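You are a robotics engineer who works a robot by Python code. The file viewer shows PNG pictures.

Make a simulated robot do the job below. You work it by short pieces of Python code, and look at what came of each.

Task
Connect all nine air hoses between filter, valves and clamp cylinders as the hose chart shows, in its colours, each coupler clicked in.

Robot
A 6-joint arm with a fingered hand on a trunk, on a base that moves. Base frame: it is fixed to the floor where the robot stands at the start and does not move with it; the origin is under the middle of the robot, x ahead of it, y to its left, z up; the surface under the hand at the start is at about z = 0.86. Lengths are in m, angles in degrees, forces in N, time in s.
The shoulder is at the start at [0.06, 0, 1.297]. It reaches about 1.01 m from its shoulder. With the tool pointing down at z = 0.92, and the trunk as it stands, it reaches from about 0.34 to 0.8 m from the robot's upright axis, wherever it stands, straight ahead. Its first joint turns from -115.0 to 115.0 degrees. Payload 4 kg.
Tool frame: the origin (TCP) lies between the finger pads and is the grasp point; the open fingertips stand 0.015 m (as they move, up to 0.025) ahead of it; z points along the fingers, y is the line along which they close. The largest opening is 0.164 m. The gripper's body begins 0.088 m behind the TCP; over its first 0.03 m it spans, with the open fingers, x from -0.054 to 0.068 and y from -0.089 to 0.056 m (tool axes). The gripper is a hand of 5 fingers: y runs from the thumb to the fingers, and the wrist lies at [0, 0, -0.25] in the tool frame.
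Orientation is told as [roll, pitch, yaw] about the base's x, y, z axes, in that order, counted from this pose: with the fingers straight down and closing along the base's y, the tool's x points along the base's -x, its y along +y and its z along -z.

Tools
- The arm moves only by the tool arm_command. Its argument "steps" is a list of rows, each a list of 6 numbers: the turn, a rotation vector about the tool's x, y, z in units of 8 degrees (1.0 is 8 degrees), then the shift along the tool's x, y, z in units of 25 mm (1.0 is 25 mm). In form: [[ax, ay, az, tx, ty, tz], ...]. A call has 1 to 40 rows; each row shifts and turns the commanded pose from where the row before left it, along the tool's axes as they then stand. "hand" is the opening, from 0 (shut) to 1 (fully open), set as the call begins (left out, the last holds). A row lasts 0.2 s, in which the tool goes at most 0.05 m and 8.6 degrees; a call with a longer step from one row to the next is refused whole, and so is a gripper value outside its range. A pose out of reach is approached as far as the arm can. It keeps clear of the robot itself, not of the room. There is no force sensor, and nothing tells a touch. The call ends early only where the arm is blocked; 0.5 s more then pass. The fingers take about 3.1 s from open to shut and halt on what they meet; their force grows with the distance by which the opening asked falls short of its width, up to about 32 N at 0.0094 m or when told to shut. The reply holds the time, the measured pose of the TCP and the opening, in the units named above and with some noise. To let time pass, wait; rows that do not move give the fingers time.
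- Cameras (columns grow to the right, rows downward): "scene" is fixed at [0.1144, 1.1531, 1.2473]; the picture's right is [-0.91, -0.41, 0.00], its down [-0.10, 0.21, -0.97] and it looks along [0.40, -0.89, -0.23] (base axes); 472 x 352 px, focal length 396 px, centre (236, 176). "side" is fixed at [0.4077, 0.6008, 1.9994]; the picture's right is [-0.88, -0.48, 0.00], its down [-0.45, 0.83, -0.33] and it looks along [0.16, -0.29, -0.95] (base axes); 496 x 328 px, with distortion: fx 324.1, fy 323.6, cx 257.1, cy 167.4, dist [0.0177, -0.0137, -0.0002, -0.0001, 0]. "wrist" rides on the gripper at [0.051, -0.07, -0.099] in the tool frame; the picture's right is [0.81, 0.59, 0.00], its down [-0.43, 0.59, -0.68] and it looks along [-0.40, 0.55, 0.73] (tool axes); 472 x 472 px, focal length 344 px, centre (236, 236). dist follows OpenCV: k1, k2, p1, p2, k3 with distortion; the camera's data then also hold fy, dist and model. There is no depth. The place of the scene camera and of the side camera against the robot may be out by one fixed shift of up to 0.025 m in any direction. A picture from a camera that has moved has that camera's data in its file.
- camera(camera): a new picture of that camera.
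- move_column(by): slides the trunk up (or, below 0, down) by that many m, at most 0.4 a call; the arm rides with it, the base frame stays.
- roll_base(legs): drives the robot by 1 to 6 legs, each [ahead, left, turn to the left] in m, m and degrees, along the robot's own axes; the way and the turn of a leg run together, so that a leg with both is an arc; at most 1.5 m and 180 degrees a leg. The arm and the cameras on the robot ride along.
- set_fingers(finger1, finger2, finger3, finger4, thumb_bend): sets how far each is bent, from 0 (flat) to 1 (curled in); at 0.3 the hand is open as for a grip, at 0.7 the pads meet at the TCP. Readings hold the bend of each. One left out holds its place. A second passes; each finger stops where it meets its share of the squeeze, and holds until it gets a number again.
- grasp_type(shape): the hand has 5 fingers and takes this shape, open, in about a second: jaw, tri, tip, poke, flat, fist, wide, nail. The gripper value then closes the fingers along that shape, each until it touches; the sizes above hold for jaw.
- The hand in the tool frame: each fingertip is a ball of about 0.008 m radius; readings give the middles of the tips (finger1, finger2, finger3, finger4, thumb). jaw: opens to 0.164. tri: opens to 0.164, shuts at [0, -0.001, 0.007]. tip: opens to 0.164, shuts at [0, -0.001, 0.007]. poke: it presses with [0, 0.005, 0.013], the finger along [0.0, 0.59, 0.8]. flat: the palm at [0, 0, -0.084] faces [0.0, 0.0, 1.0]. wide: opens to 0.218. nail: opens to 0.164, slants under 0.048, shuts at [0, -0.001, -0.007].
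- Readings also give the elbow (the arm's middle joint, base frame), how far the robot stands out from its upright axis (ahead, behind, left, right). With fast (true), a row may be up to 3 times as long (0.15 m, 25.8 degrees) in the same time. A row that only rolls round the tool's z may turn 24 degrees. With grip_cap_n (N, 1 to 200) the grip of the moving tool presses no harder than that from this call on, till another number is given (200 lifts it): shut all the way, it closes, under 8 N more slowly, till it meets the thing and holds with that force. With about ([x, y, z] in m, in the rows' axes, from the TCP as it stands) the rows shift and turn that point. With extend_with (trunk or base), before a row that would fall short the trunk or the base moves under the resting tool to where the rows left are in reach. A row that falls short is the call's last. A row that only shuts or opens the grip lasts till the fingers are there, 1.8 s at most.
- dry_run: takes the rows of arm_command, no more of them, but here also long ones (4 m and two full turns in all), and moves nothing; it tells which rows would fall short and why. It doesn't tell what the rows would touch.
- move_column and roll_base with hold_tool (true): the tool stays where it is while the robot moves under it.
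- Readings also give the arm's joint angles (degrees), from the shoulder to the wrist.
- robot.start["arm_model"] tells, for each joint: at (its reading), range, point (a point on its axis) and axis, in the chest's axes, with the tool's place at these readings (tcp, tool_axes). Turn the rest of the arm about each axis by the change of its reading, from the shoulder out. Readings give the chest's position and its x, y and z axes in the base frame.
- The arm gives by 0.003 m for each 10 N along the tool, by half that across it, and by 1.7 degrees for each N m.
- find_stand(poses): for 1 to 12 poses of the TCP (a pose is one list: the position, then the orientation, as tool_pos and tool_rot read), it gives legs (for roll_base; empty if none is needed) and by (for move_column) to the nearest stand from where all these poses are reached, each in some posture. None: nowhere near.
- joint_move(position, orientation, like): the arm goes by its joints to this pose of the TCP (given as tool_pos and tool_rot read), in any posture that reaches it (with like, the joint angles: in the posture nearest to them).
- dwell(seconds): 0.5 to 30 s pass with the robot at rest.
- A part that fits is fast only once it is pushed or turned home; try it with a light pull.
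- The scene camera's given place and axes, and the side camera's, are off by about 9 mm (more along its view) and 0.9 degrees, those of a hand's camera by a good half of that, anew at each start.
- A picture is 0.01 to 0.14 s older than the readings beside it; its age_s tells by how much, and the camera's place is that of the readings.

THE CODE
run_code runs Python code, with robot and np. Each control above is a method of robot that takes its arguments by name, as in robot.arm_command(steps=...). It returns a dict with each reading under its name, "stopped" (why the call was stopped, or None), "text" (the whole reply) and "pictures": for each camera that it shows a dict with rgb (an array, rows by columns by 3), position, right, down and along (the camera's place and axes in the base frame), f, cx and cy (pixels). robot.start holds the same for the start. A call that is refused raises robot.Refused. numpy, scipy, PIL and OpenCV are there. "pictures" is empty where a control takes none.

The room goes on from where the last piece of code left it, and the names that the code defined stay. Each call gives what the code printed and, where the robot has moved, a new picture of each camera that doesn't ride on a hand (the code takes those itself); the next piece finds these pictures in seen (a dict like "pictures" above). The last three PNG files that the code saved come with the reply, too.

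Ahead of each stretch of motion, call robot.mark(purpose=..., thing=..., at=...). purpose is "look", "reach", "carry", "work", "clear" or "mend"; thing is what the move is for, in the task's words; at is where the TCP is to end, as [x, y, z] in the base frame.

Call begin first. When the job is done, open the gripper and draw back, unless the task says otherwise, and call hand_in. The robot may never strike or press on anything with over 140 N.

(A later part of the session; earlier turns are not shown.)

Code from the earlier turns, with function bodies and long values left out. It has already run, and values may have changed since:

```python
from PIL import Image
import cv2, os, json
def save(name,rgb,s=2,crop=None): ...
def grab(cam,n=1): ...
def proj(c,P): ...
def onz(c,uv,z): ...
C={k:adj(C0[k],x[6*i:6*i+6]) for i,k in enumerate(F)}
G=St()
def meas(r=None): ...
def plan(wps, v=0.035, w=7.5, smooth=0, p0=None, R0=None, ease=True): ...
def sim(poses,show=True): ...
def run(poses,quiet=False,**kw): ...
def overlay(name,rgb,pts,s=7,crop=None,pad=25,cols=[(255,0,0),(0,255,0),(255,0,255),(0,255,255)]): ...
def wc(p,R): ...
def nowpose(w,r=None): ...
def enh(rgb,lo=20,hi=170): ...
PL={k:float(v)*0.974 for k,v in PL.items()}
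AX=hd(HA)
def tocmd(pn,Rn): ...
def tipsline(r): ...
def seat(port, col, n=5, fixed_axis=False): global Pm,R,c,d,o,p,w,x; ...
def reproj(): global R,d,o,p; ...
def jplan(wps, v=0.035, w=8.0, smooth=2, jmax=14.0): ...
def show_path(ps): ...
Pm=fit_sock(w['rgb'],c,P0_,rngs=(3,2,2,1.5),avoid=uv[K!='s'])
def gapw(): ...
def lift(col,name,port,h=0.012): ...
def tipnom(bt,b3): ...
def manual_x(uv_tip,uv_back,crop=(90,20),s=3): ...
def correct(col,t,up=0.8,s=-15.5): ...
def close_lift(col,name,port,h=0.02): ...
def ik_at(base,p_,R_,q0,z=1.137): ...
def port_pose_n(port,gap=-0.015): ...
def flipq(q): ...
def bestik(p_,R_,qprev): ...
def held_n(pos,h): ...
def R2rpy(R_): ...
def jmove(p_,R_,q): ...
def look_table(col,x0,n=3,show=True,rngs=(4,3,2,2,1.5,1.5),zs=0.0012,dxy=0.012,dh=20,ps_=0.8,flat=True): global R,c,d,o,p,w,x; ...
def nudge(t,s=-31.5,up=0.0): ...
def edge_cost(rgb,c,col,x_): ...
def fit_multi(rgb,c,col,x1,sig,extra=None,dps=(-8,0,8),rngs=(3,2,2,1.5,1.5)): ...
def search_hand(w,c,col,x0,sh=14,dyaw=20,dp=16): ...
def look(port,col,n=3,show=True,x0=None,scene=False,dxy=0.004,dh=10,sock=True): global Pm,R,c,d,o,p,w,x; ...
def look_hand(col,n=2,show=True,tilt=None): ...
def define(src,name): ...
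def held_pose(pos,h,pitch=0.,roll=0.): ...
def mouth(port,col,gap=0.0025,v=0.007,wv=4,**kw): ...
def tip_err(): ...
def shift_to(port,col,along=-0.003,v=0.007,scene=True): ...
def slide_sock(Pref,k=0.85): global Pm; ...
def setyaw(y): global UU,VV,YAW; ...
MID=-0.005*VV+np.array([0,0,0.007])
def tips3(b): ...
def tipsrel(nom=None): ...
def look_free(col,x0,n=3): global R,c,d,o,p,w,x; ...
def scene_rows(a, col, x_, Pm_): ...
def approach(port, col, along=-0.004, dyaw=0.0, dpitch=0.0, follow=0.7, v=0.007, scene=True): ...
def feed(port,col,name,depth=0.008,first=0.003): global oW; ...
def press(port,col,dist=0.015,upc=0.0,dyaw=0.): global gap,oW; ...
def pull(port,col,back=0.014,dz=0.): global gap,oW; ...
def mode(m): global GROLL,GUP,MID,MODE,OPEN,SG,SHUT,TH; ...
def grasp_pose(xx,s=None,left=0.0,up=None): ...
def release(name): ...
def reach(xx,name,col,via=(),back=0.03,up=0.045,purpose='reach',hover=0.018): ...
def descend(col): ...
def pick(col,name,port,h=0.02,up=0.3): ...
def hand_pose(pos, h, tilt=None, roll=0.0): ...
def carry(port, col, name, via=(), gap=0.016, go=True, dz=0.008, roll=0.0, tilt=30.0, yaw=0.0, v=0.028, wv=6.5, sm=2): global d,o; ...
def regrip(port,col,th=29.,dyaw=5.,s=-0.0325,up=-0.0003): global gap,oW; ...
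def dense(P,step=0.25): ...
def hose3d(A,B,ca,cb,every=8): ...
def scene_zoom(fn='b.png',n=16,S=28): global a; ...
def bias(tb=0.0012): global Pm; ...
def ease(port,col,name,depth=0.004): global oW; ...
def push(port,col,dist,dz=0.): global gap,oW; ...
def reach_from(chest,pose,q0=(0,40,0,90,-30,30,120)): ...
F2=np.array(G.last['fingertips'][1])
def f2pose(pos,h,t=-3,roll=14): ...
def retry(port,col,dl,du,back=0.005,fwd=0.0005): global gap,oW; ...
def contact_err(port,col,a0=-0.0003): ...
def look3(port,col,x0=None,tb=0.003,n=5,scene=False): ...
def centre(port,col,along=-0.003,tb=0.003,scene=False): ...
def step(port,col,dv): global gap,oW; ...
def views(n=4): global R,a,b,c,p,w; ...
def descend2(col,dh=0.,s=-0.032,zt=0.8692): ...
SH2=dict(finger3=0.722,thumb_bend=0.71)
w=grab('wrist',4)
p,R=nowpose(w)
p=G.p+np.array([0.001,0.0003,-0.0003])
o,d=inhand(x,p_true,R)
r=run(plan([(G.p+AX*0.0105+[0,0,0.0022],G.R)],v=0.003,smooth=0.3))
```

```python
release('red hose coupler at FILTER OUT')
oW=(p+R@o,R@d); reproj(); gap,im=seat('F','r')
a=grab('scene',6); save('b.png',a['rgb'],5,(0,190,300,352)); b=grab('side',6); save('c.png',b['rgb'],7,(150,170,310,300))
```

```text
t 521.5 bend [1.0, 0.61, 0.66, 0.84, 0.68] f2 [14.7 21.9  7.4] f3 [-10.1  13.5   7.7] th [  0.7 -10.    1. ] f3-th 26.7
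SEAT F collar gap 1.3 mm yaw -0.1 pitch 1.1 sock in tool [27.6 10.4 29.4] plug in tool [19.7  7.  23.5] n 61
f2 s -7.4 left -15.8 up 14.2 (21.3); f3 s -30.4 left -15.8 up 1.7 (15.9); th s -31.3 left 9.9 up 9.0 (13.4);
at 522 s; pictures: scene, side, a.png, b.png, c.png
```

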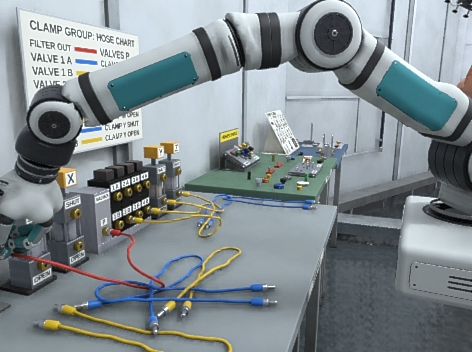

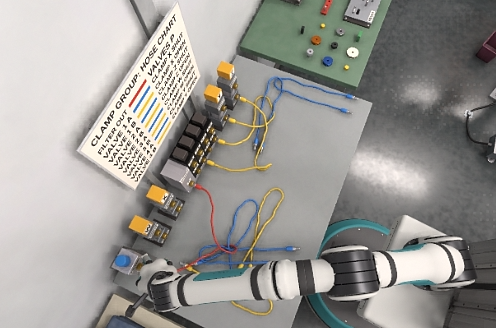

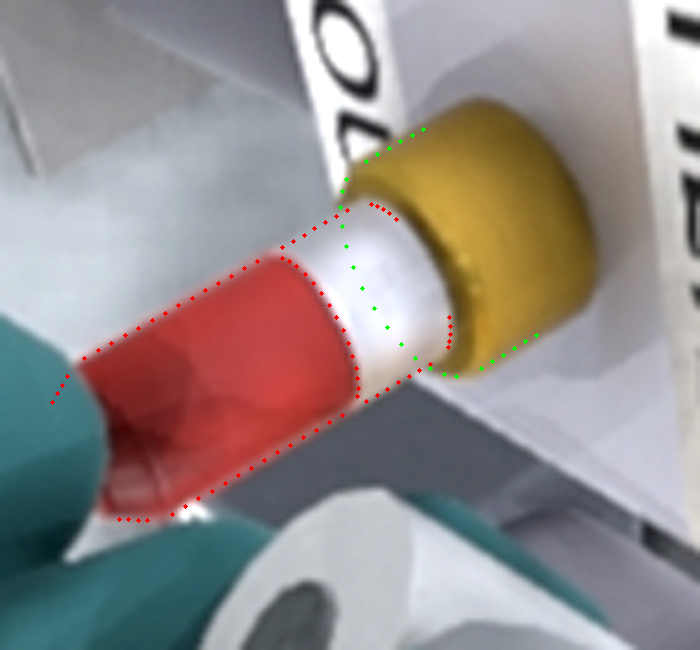

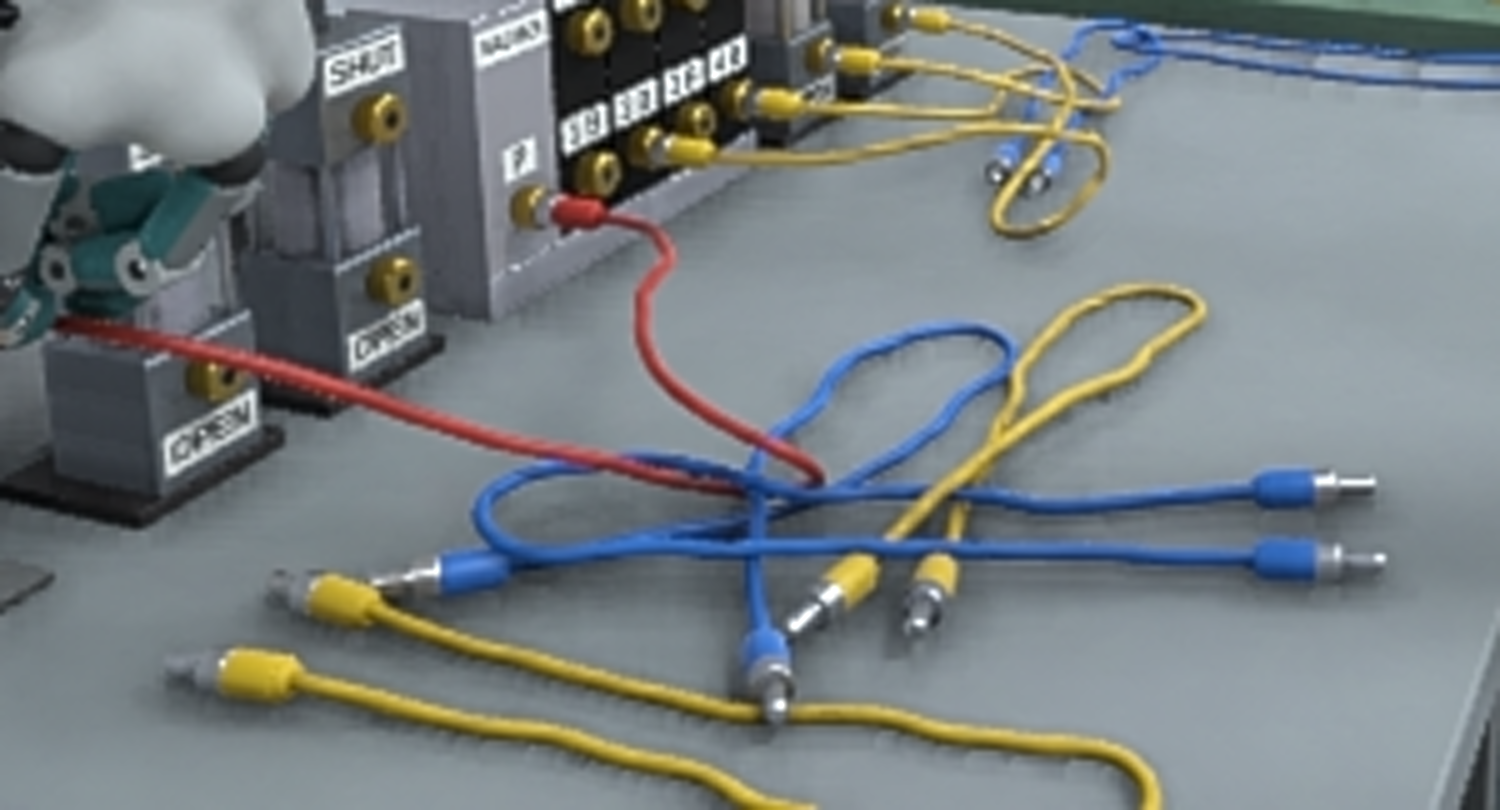

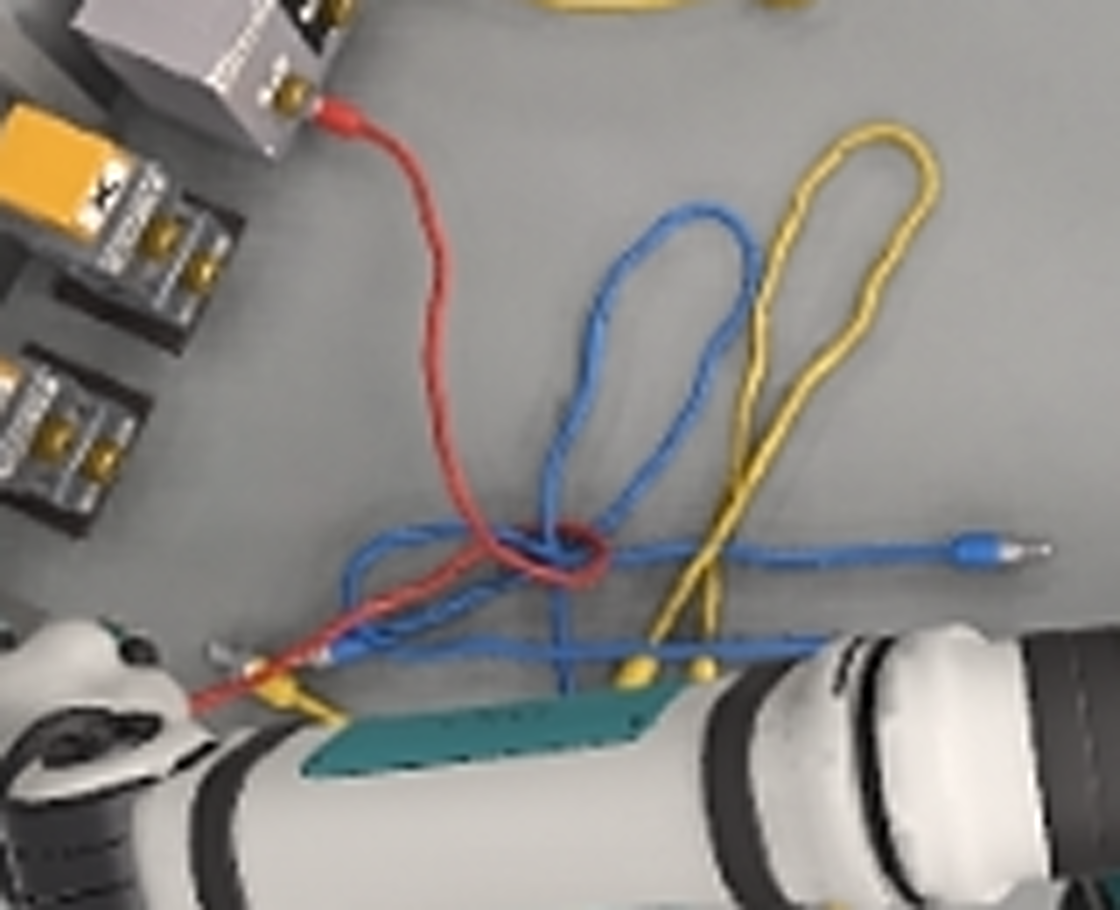

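```python
def SC(pts,o=(0,190),s=5): return np.array(pts,float)/s+np.array(o)
def SD(pts,o=(150,170),s=7): return np.array(pts,float)/s+np.array(o)
print(F2)
A=SC([(757,470),(770,440),(810,408),(835,370),(880,343),(950,327),(995,335),(1013,358),(995,385),(960,402),(930,435),(870,472),(830,492)])
B=SD([(550,520),(555,450),(590,385),(598,315),(620,265),(665,222),(705,208),(742,228),(755,275),(740,320),(715,360),(690,420),(650,480),(610,520)])
print(hose3d(A,B,C['scene'],C['side'],every=20).round(4))
A=SC([(60,322),(180,345),(300,380),(450,428),(600,462),(740,488)])
B=SD([(195,705),(280,665),(370,610),(440,578),(490,548),(530,530)])
print(hose3d(A,B,C['scene'],C['side'],every=30).round(4))
A=SC([(605,215),(650,225),(670,255),(648,295),(642,335),(670,380),(740,428),(800,458),(822,478)])
B=SD([(360,125),(400,150),(425,205),(440,275),(432,340),(440,430),(470,520),(520,565),(570,580),(603,560)])
print(hose3d(A,B,C['scene'],C['side'],every=20).round(4))
```

```text
[0.0444 0.0611 0.0084]
[[5.689e-01 5.455e-01 8.748e-01 5.000e-04]
 [5.773e-01 5.282e-01 8.747e-01 1.000e-04]
 [5.846e-01 5.068e-01 8.712e-01 2.000e-04]
 [5.850e-01 4.924e-01 8.718e-01 2.000e-04]
 [5.847e-01 4.816e-01 8.758e-01 1.000e-04]
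 [5.962e-01 4.548e-01 8.716e-01 1.000e-04]
 [6.022e-01 4.304e-01 8.670e-01 0.000e+00]
 [6.020e-01 4.137e-01 8.665e-01 3.000e-04]
 [5.981e-01 3.999e-01 8.654e-01 3.000e-04]
 [5.934e-01 3.863e-01 8.636e-01 4.000e-04]
 [5.853e-01 3.772e-01 8.644e-01 2.000e-04]
 [5.752e-01 3.717e-01 8.627e-01 1.000e-04]
 [5.623e-01 3.716e-01 8.628e-01 4.000e-04]
 [5.464e-01 3.847e-01 8.614e-01 0.000e+00]
 [5.382e-01 4.078e-01 8.627e-01 2.000e-04]
 [5.376e-01 4.254e-01 8.630e-01 1.000e-04]
 [5.367e-01 4.460e-01 8.670e-01 1.000e-04]
 [5.347e-01 4.631e-01 8.664e-01 0.000e+00]
 [5.346e-01 4.775e-01 8.650e-01 1.000e-04]
 [5.357e-01 4.920e-01 8.656e-01 0.000e+00]
 [5.371e-01 5.056e-01 8.658e-01 2.000e-04]
 [5.403e-01 5.168e-01 8.650e-01 1.000e-04]
 [5.435e-01 5.274e-01 8.645e-01 3.000e-04]]
[[6.693e-01 7.151e-01 9.834e-01 6.560e-02]
 [6.670e-01 7.110e-01 9.798e-01 5.500e-02]
 [6.644e-01 7.070e-01 9.763e-01 4.420e-02]
 [6.616e-01 7.030e-01 9.729e-01 3.320e-02]
 [6.587e-01 6.992e-01 9.688e-01 2.210e-02]
 [6.558e-01 6.954e-01 9.644e-01 1.080e-02]
 [6.524e-01 6.914e-01 9.600e-01 1.000e-04]
 [6.468e-01 6.824e-01 9.534e-01 1.000e-04]
 [6.412e-01 6.732e-01 9.464e-01 3.000e-04]
 [6.353e-01 6.635e-01 9.391e-01 1.000e-04]
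 [6.302e-01 6.530e-01 9.313e-01 1.000e-04]
 [6.253e-01 6.421e-01 9.233e-01 2.000e-04]
 [6.198e-01 6.304e-01 9.159e-01 1.000e-04]
 [6.140e-01 6.191e-01 9.088e-01 3.000e-04]
 [6.069e-01 6.080e-01 9.019e-01 3.000e-04]
 [5.997e-01 5.970e-01 8.951e-01 1.000e-04]
 [5.932e-01 5.846e-01 8.880e-01 0.000e+00]
 [5.869e-01 5.717e-01 8.805e-01 4.000e-04]
 [5.790e-01 5.596e-01 8.736e-01 2.000e-04]]
[[7.436e-01 4.273e-01 9.112e-01 0.000e+00]
 [7.282e-01 4.281e-01 9.114e-01 0.000e+00]
 [7.059e-01 4.387e-01 9.150e-01 1.000e-04]
 [6.767e-01 4.647e-01 9.191e-01 2.000e-04]
 [6.651e-01 4.820e-01 9.173e-01 1.000e-04]
 [6.569e-01 5.002e-01 9.156e-01 0.000e+00]
 [6.335e-01 5.310e-01 9.210e-01 2.000e-04]
 [6.268e-01 5.392e-01 9.153e-01 1.000e-04]
 [6.061e-01 5.563e-01 9.174e-01 0.000e+00]
 [5.916e-01 5.658e-01 9.160e-01 0.000e+00]
 [5.799e-01 5.683e-01 9.137e-01 2.000e-04]
 [5.688e-01 5.704e-01 9.112e-01 0.000e+00]
 [5.599e-01 5.696e-01 9.070e-01 3.000e-04]
 [5.515e-01 5.675e-01 9.031e-01 4.000e-04]
 [5.431e-01 5.654e-01 8.994e-01 3.000e-04]
 [5.393e-01 5.574e-01 8.918e-01 1.000e-04]
 [5.363e-01 5.501e-01 8.820e-01 0.000e+00]]
at 522 s; pictures: none, as the robot has not moved
```

```python
def topview(fn='top.png',xr=(0.30,0.86),yr=(-0.22,0.84),s=1400,img=None,cam='side',z=0.866):
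    img=grab(cam,8)['rgb'] if img is None else img
    H_=int((xr[1]-xr[0])*s); W_=int((yr[1]-yr[0])*s)
    X,Y=np.meshgrid(xr[1]-np.arange(H_)/s,yr[1]-np.arange(W_)/s,indexing='ij')
    uv=proj(C[cam],np.stack([X.ravel(),Y.ravel(),np.full(X.size,z)],1)).reshape(H_,W_,2).astype(np.float32)-0.5
    im=cv2.remap(np.ascontiguousarray(img).astype(np.uint8),uv[...,0],uv[...,1],cv2.INTER_CUBIC)
    for xv in np.arange(np.ceil(xr[0]*10)/10,xr[1],0.1):
        v=int((xr[1]-xv)*s); cv2.putText(im,'%.1f'%xv,(2,v),0,0.5,(255,255,255),1)
        for yv in np.arange(np.ceil(yr[0]*10)/10,yr[1],0.1):
            u=int((yr[1]-yv)*s); cv2.drawMarker(im,(u,v),(0,0,0),cv2.MARKER_CROSS,8,1)
    for yv in np.arange(np.ceil(yr[0]*10)/10,yr[1],0.1): cv2.putText(im,'%.1f'%yv,(int((yr[1]-yv)*s)-12,H_-4),0,0.5,(255,255,255),1)
    Image.fromarray(im).save(fn); G.top=(xr,yr,s); return im
def TP(u,v): xr,yr,s=G.top; return np.array([xr[1]-v/s,yr[1]-u/s])
im=topview()
```

```text
at 522 s; pictures: top.png
```

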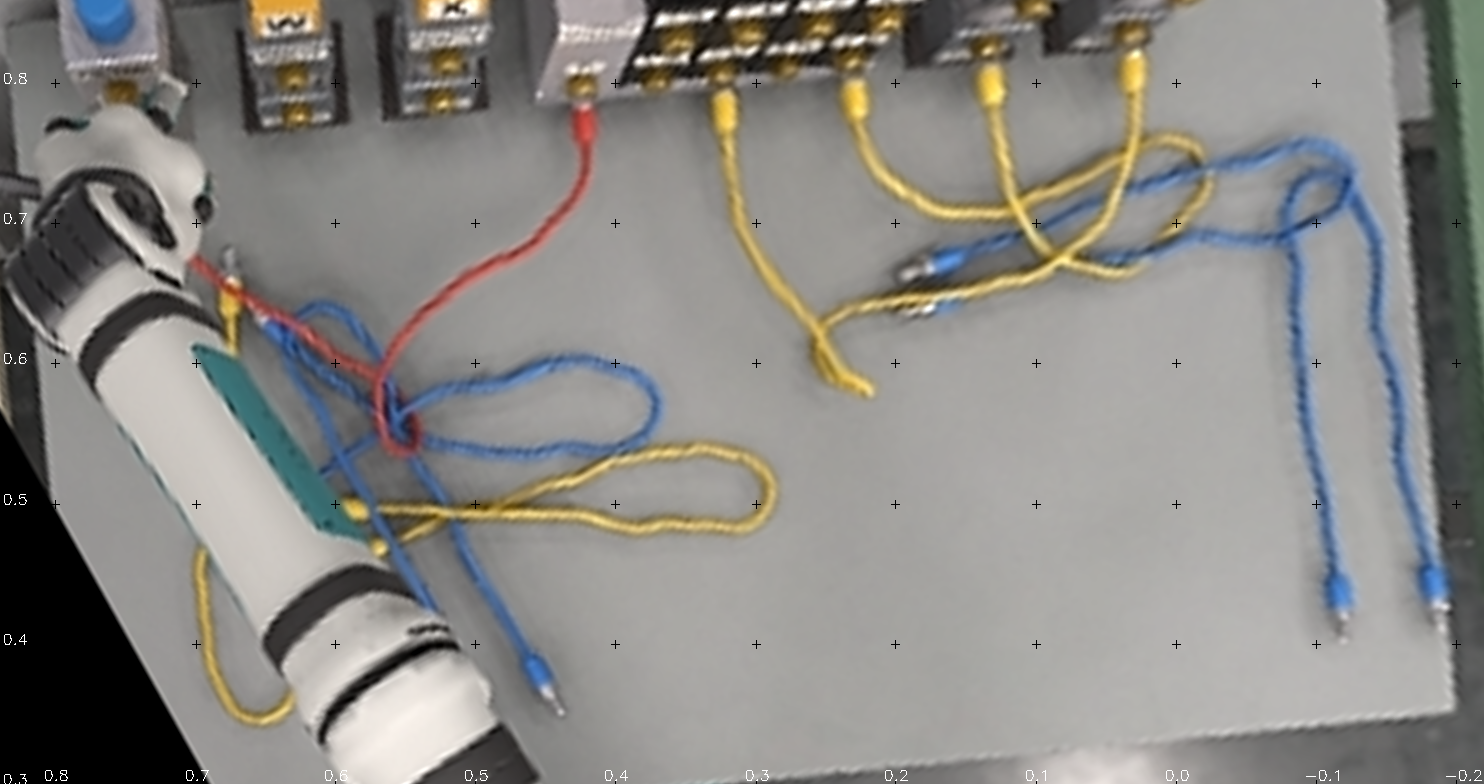

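```python
Ms=np.array([0.590,0.468,0.8735]); pg,Rg=hand_pose(Ms,105,28)
wps=[(G.p-AX*0.006+[0,0,0.022],G.R,0.012,'L'),(G.p-AX*0.035+[0,0,0.05],G.R,0.025,'L'),(pg+[0,0,0.075],Rg),(pg+[0,0,0.022],Rg,0.015,'L')]
ps=jplan(wps); Q,e=sim(ps); show_path(ps)
```

```text
rows 23 qmin [-36.  39.  62. -19.  44. -50.] qmax [ -3.  50.  89.  33.  62. 112.]  zmin 0.903 zmax 1.036
rows 23 min [-36.  39.   0.  62. -19.  44. -50.] max [ -3.  50.   0.  89.  33.  62. 112.] end [ -3.  43.   0.  89.  33.  59. -50.] err 0.0 maxstep 11.7
[[  0.709   0.733   0.998   6.342]
 [  0.687   0.729   1.033   6.748]
 [  0.67    0.665   1.014  24.209]
 [  0.653   0.595   0.983  45.018]
 [  0.629   0.539   0.963  66.097]
 [  0.606   0.495   0.955  87.051]
 [  0.591   0.468   0.947 104.595]
 [  0.59    0.468   0.907 105.   ]]
at 522 s; pictures: none, as the robot has not moved
```

```python
wps=[(G.p-AX*0.006+[0,0,0.022],G.R,0.012,'L'),(G.p-AX*0.035+[0,0,0.05],G.R,0.025,'L'),(pg+[0,0,0.095],Rg),(pg+[0,0,0.022],Rg,0.018,'L')]
ps=jplan(wps)
robot.mark(purpose='reach',thing='blue hose caught in the red curl',at=[float(v) for v in pg])
r=run(ps); tipsline(r)
w=grab('wrist',3); p,R=nowpose(w); c=wc(p,R)
S3=np.array([[.5689,.5455,.8748],[.5773,.5282,.8747],[.5846,.5068,.8712],[.585,.4924,.8718],[.5847,.4816,.8758],[.5962,.4548,.8716],[.6022,.4304,.867],[.602,.4137,.8665],[.5981,.3999,.8654]])
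overlay('a.png',w['rgb'],[proj(c,S3),proj(c,Ms)],s=2,crop=(0,0,472,472))
a=grab('scene',6); save('b.png',a['rgb'],5,(0,190,300,352))
```

```text
rows 24 qmin [-36.  37.  62. -19.  44. -50.] qmax [ -3.  50.  89.  33.  64. 112.]  zmin 0.903 zmax 1.037
t 526.8 stopped None pos [0.5928, 0.4664, 0.9027] err mm [ 2.5 -1.1 -0.4] deg [-0.2 -0.  -0.1] q [-2.6, 43.3, 0.0, 88.9, 32.3, 58.6, -50.0]
t 526.8 bend [1.0, 0.61, 0.66, 0.84, 0.66] f2 [14.7 21.9  7.4] f3 [-10.1  13.5   7.7] th [ -0.3 -16.1   6.5] f3-th 31.2
a.png crop (0, 0, 472, 472) s 2
at 527 s; pictures: scene, side, a.png, b.png
```

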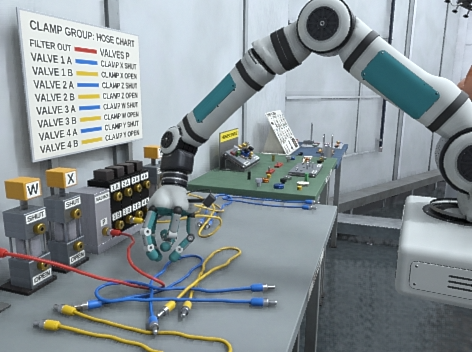

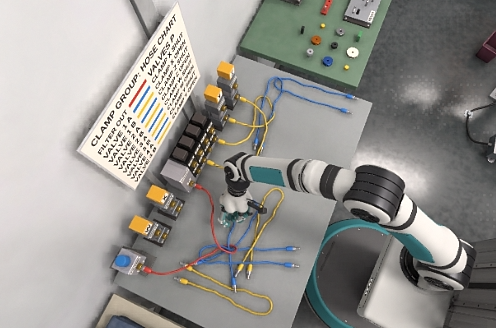

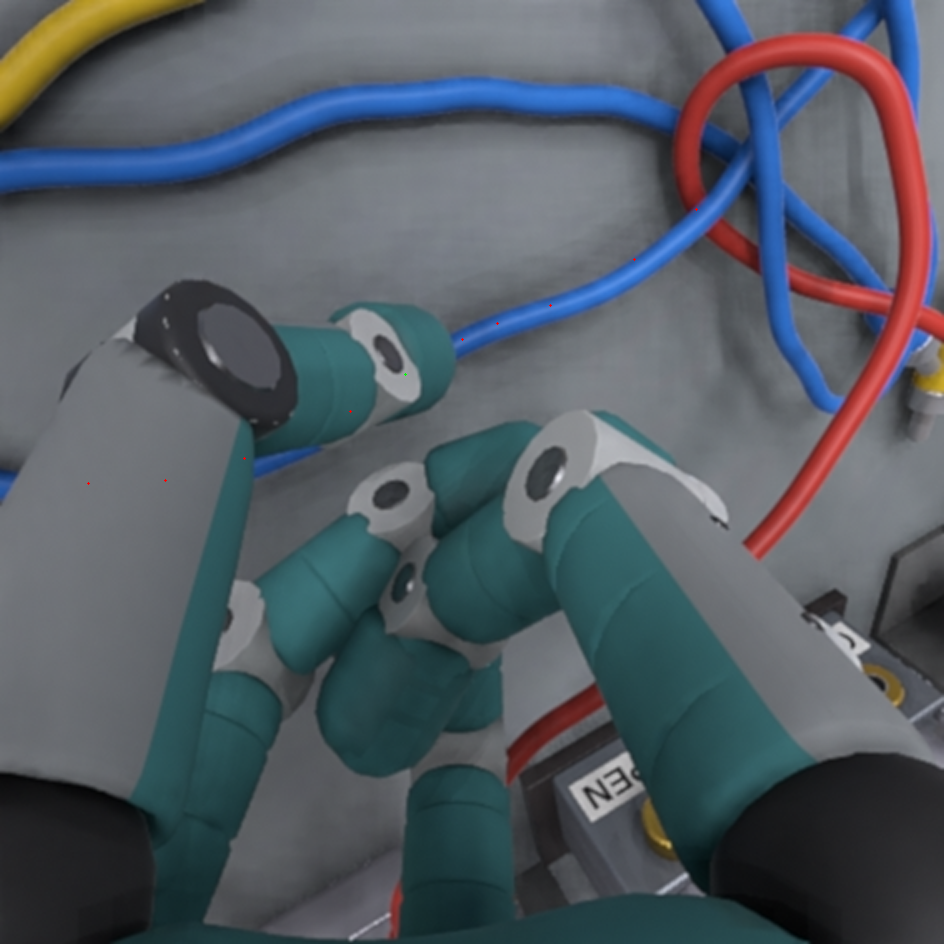

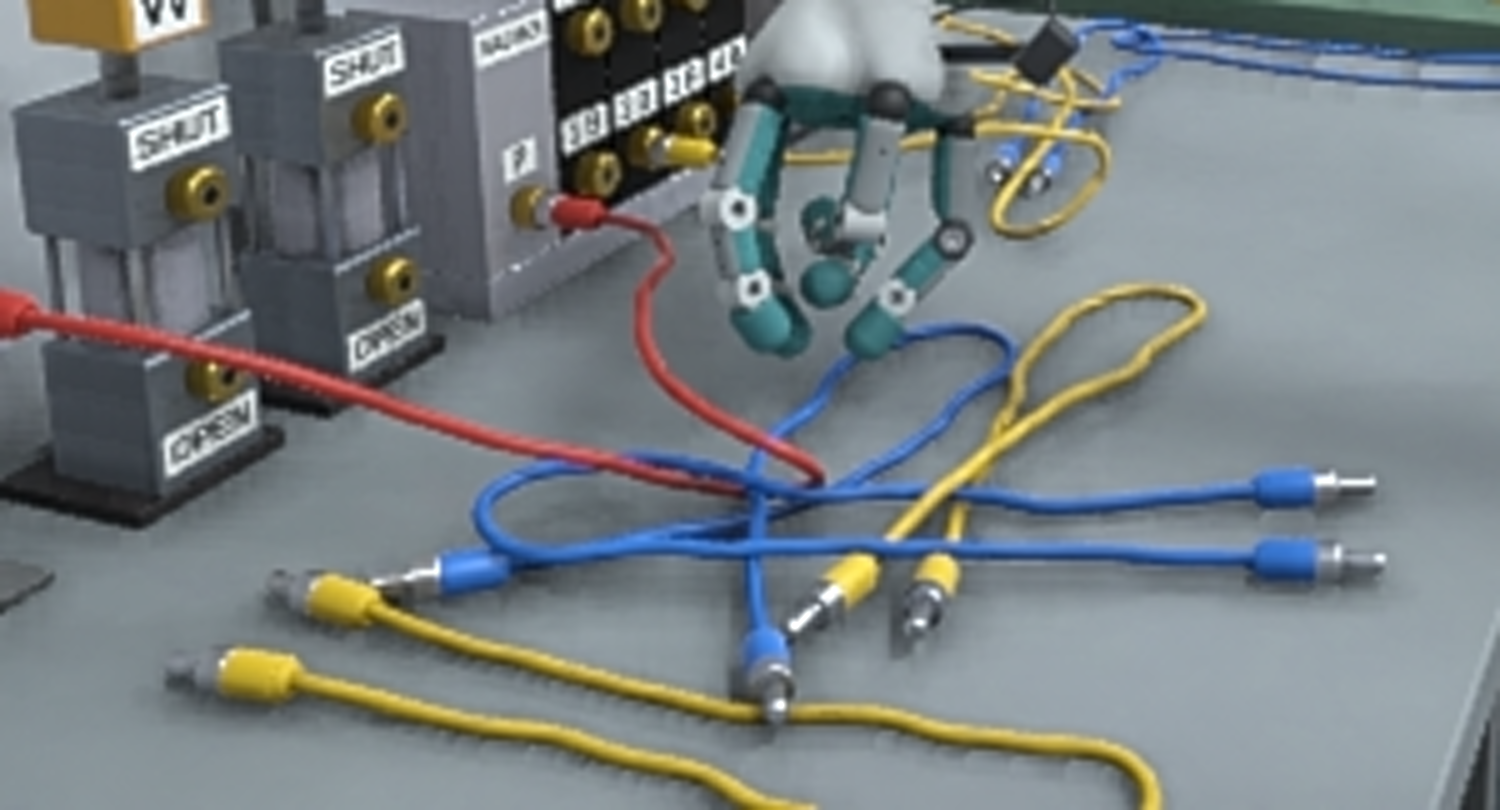

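```python
A=np.array([(700,222),(650,262),(600,290),(550,308),(500,324),(455,348),(400,385),(350,425),(310,450),(255,468)])/2
B=SC([(757,470),(770,440),(790,425),(810,408),(822,390),(835,370),(855,355),(880,343)])
print(hose3d(A,B,c,C['scene'],every=50).round(4))
for u in A: print(u*2,onz(c,u,0.872).round(4),onz(c,u,0.868).round(4))
print('pinch',(p+R@MID).round(4))
save('a.png',a['rgb'],20,(140,245,195,295))
```

```text
[[5.683e-01 5.380e-01 8.843e-01 3.000e-04]
 [5.713e-01 5.345e-01 8.822e-01 9.000e-04]
 [5.743e-01 5.308e-01 8.801e-01 1.500e-03]
 [5.773e-01 5.270e-01 8.777e-01 1.700e-03]
 [5.802e-01 5.230e-01 8.751e-01 1.300e-03]
 [5.831e-01 5.188e-01 8.724e-01 8.000e-04]
 [5.850e-01 5.138e-01 8.704e-01 1.000e-04]
 [5.857e-01 5.074e-01 8.700e-01 1.000e-04]
 [5.859e-01 5.008e-01 8.701e-01 0.000e+00]
 [5.859e-01 4.941e-01 8.707e-01 1.000e-04]
 [5.878e-01 4.887e-01 8.694e-01 0.000e+00]
 [5.908e-01 4.842e-01 8.666e-01 6.000e-04]
 [5.941e-01 4.796e-01 8.638e-01 6.000e-04]
 [5.976e-01 4.749e-01 8.610e-01 5.000e-04]
 [6.013e-01 4.700e-01 8.581e-01 3.000e-04]
 [6.052e-01 4.650e-01 8.552e-01 2.000e-04]
 [6.093e-01 4.599e-01 8.522e-01 9.000e-04]
 [6.133e-01 4.545e-01 8.490e-01 1.000e-03]
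 [6.173e-01 4.489e-01 8.456e-01 9.000e-04]
 [6.197e-01 4.428e-01 8.433e-01 0.000e+00]
 [6.074e-01 4.351e-01 8.637e-01 0.000e+00]]
[700. 222.] [0.5733 0.5496 0.872 ] [0.5748 0.5533 0.868 ]
[650. 262.] [0.58   0.5349 0.872 ] [0.5818 0.5382 0.868 ]
[600. 290.] [0.5837 0.5204 0.872 ] [0.5855 0.5232 0.868 ]
[550. 308.] [0.5847 0.5063 0.872 ] [0.5866 0.5087 0.868 ]
[500. 324.] [0.5852 0.4929 0.872 ] [0.5871 0.4949 0.868 ]
[455. 348.] [0.588  0.4811 0.872 ] [0.59   0.4828 0.868 ]
[400. 385.] [0.593  0.4669 0.872 ] [0.5952 0.4682 0.868 ]
[350. 425.] [0.5991 0.454  0.872 ] [0.6014 0.4548 0.868 ]
[310. 450.] [0.6022 0.444  0.872 ] [0.6046 0.4446 0.868 ]
[255. 468.] [0.6024 0.4318 0.872 ] [0.6048 0.4319 0.868 ]
pinch [0.5914 0.4678 0.8946]
at 527 s; pictures: a.png
```

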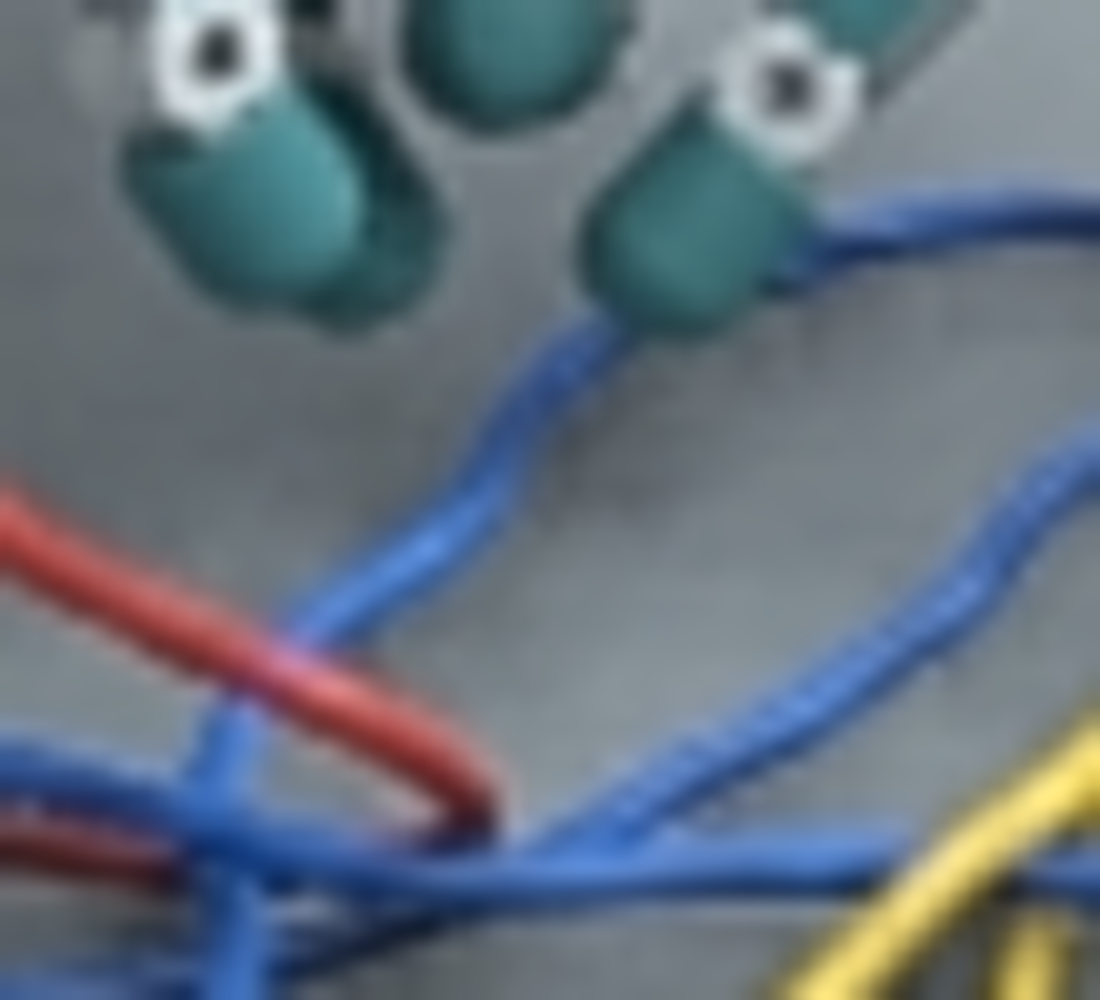

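```python
pn,Rn=tocmd(*hand_pose([0.5918,0.4678,0.8725],108,28))
r=run(plan([(pn+[0,0,0.008],Rn,0.008),(pn,Rn,0.005)],smooth=1))
w=grab('wrist',3); p,R=nowpose(w); c=wc(p,R); print((p+R@MID).round(4))
tp=p+np.array(G.last['fingertips'])@R.T; print(tp[[1,2,4]].round(4))
overlay('a.png',w['rgb'],[proj(c,S3),proj(c,tp[[2,4]])],s=3,crop=(60,40,400,320))
a=grab('scene',8); save('b.png',a['rgb'],20,(140,245,195,295))
```

```text
t 527.9 stopped None pos [0.5944, 0.4675, 0.8805] err mm [ 3.7 -0.  -0.5] deg [-0.1  0.1  0.1] q [-2.7, 46.5, 0.0, 86.7, 32.0, 59.1, -53.3]
[0.5932 0.4685 0.8733]
[[0.6021 0.4938 0.8842]
 [0.609  0.4719 0.8716]
 [0.5796 0.4617 0.8728]]
a.png crop (60, 40, 400, 320) s 3
at 528 s; pictures: scene, side, a.png, b.png
```

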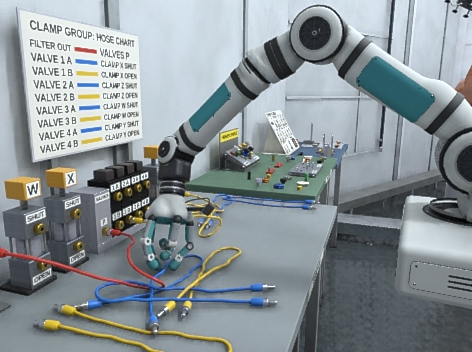

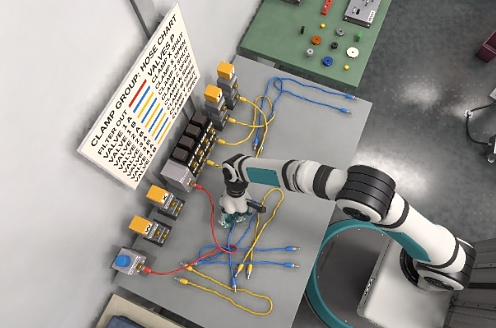

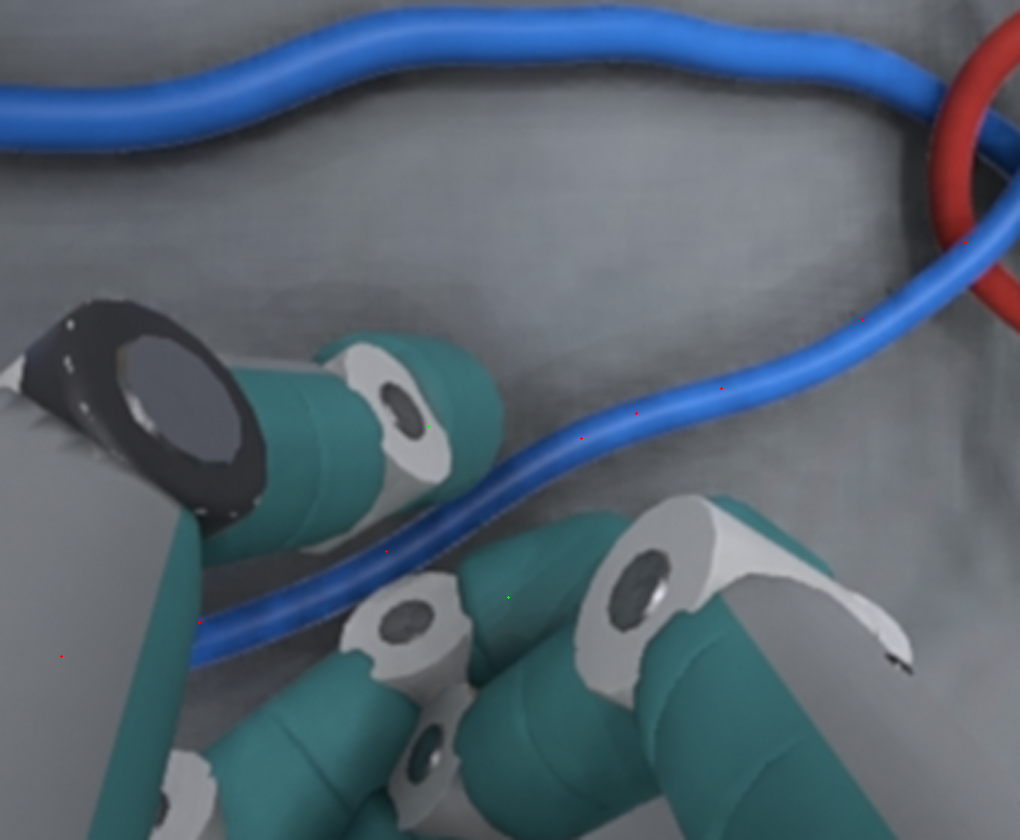

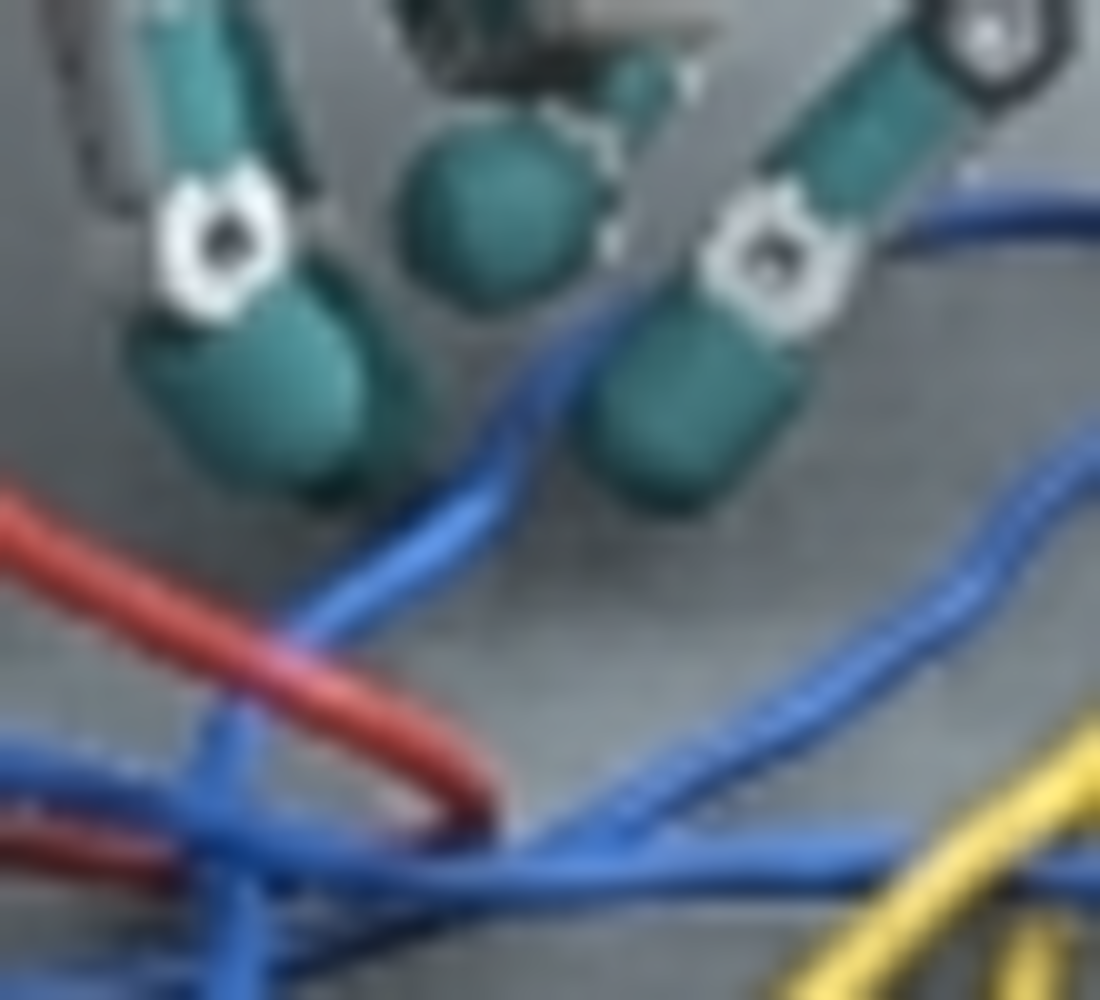

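```python
r=run(plan([(G.p+[0,0,-0.002],G.R)],v=0.004))
r=robot.set_fingers(**SH2); G.last=r; tipsline(r)
w=grab('wrist',3); p,R=nowpose(w); c=wc(p,R); print((p+R@MID).round(4))
save('a.png',w['rgb'],3,(60,40,400,320))
```

```text
t 528.6 stopped None pos [0.592, 0.4669, 0.8792] err mm [ 1.3 -0.6  0.2] deg [-0.1  0.1  0.1] q [-2.7, 46.6, 0.0, 86.9, 32.1, 58.9, -53.4]
t 529.6 bend [1.0, 0.61, 0.69, 0.84, 0.7] f2 [14.7 21.9  7.4] f3 [-6.5  8.3  6.9] th [ 0.6 -9.9  7.5] f3-th 19.5
[0.5925 0.4682 0.871 ]
at 530 s; pictures: scene, side, a.png
```

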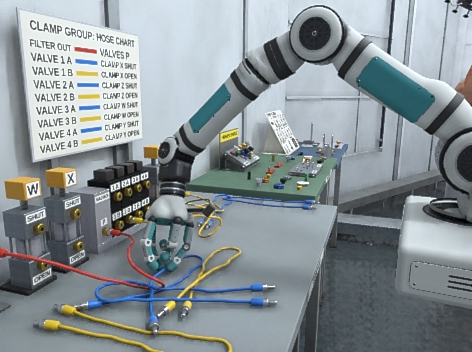

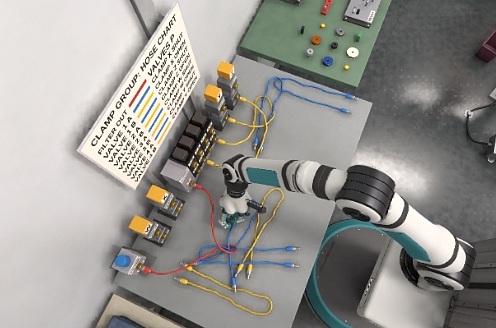

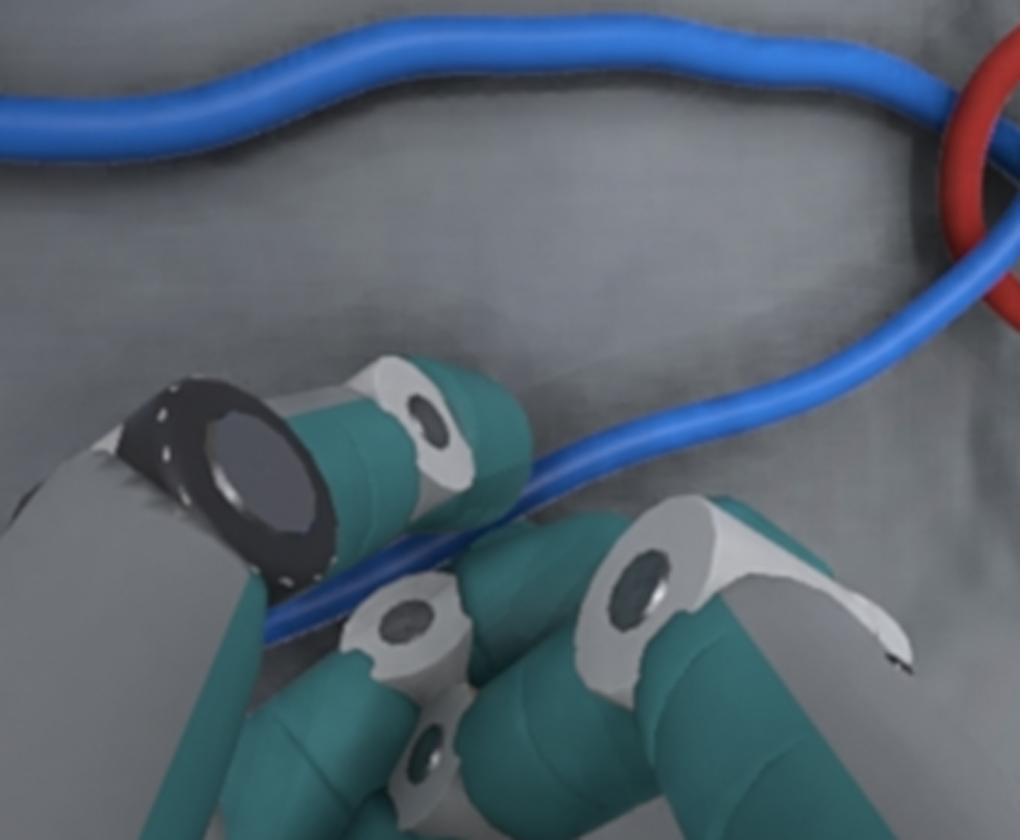

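```python
robot.mark(purpose='carry',thing='blue hose out of the red curl',at=[0.45,0.10,0.88])
ps=plan([hand_pose([0.595,0.44,0.882],105,28),hand_pose([0.575,0.395,0.895],95,28),hand_pose([0.51,0.325,0.915],75,28)],v=0.016,w=5,smooth=1.5); Q,e=sim(ps)
r=run(ps); tipsline(r); views()
```

```text
rows 13 min [ -2.  26.   0.  88.  32.  45. -54.] max [ 14.  46.   0. 116.  41.  59. -49.] end [ 14.  26.   0. 116.  41.  45. -49.] err 0.0 maxstep 3.3
t 532.6 stopped None pos [0.5116, 0.3245, 0.9221] err mm [ 1.6  0.1 -0.5] deg [-0.1  0.3 -0.1] q [14.2, 25.9, 0.0, 115.8, 40.7, 45.9, -48.0]
t 532.6 bend [1.0, 0.61, 0.69, 0.84, 0.7] f2 [14.7 21.9  7.4] f3 [-5.9  8.4  6.8] th [-0.5 -7.8  7.3] f3-th 17.1
at 533 s; pictures: scene, side, a.png, b.png, c.png
```

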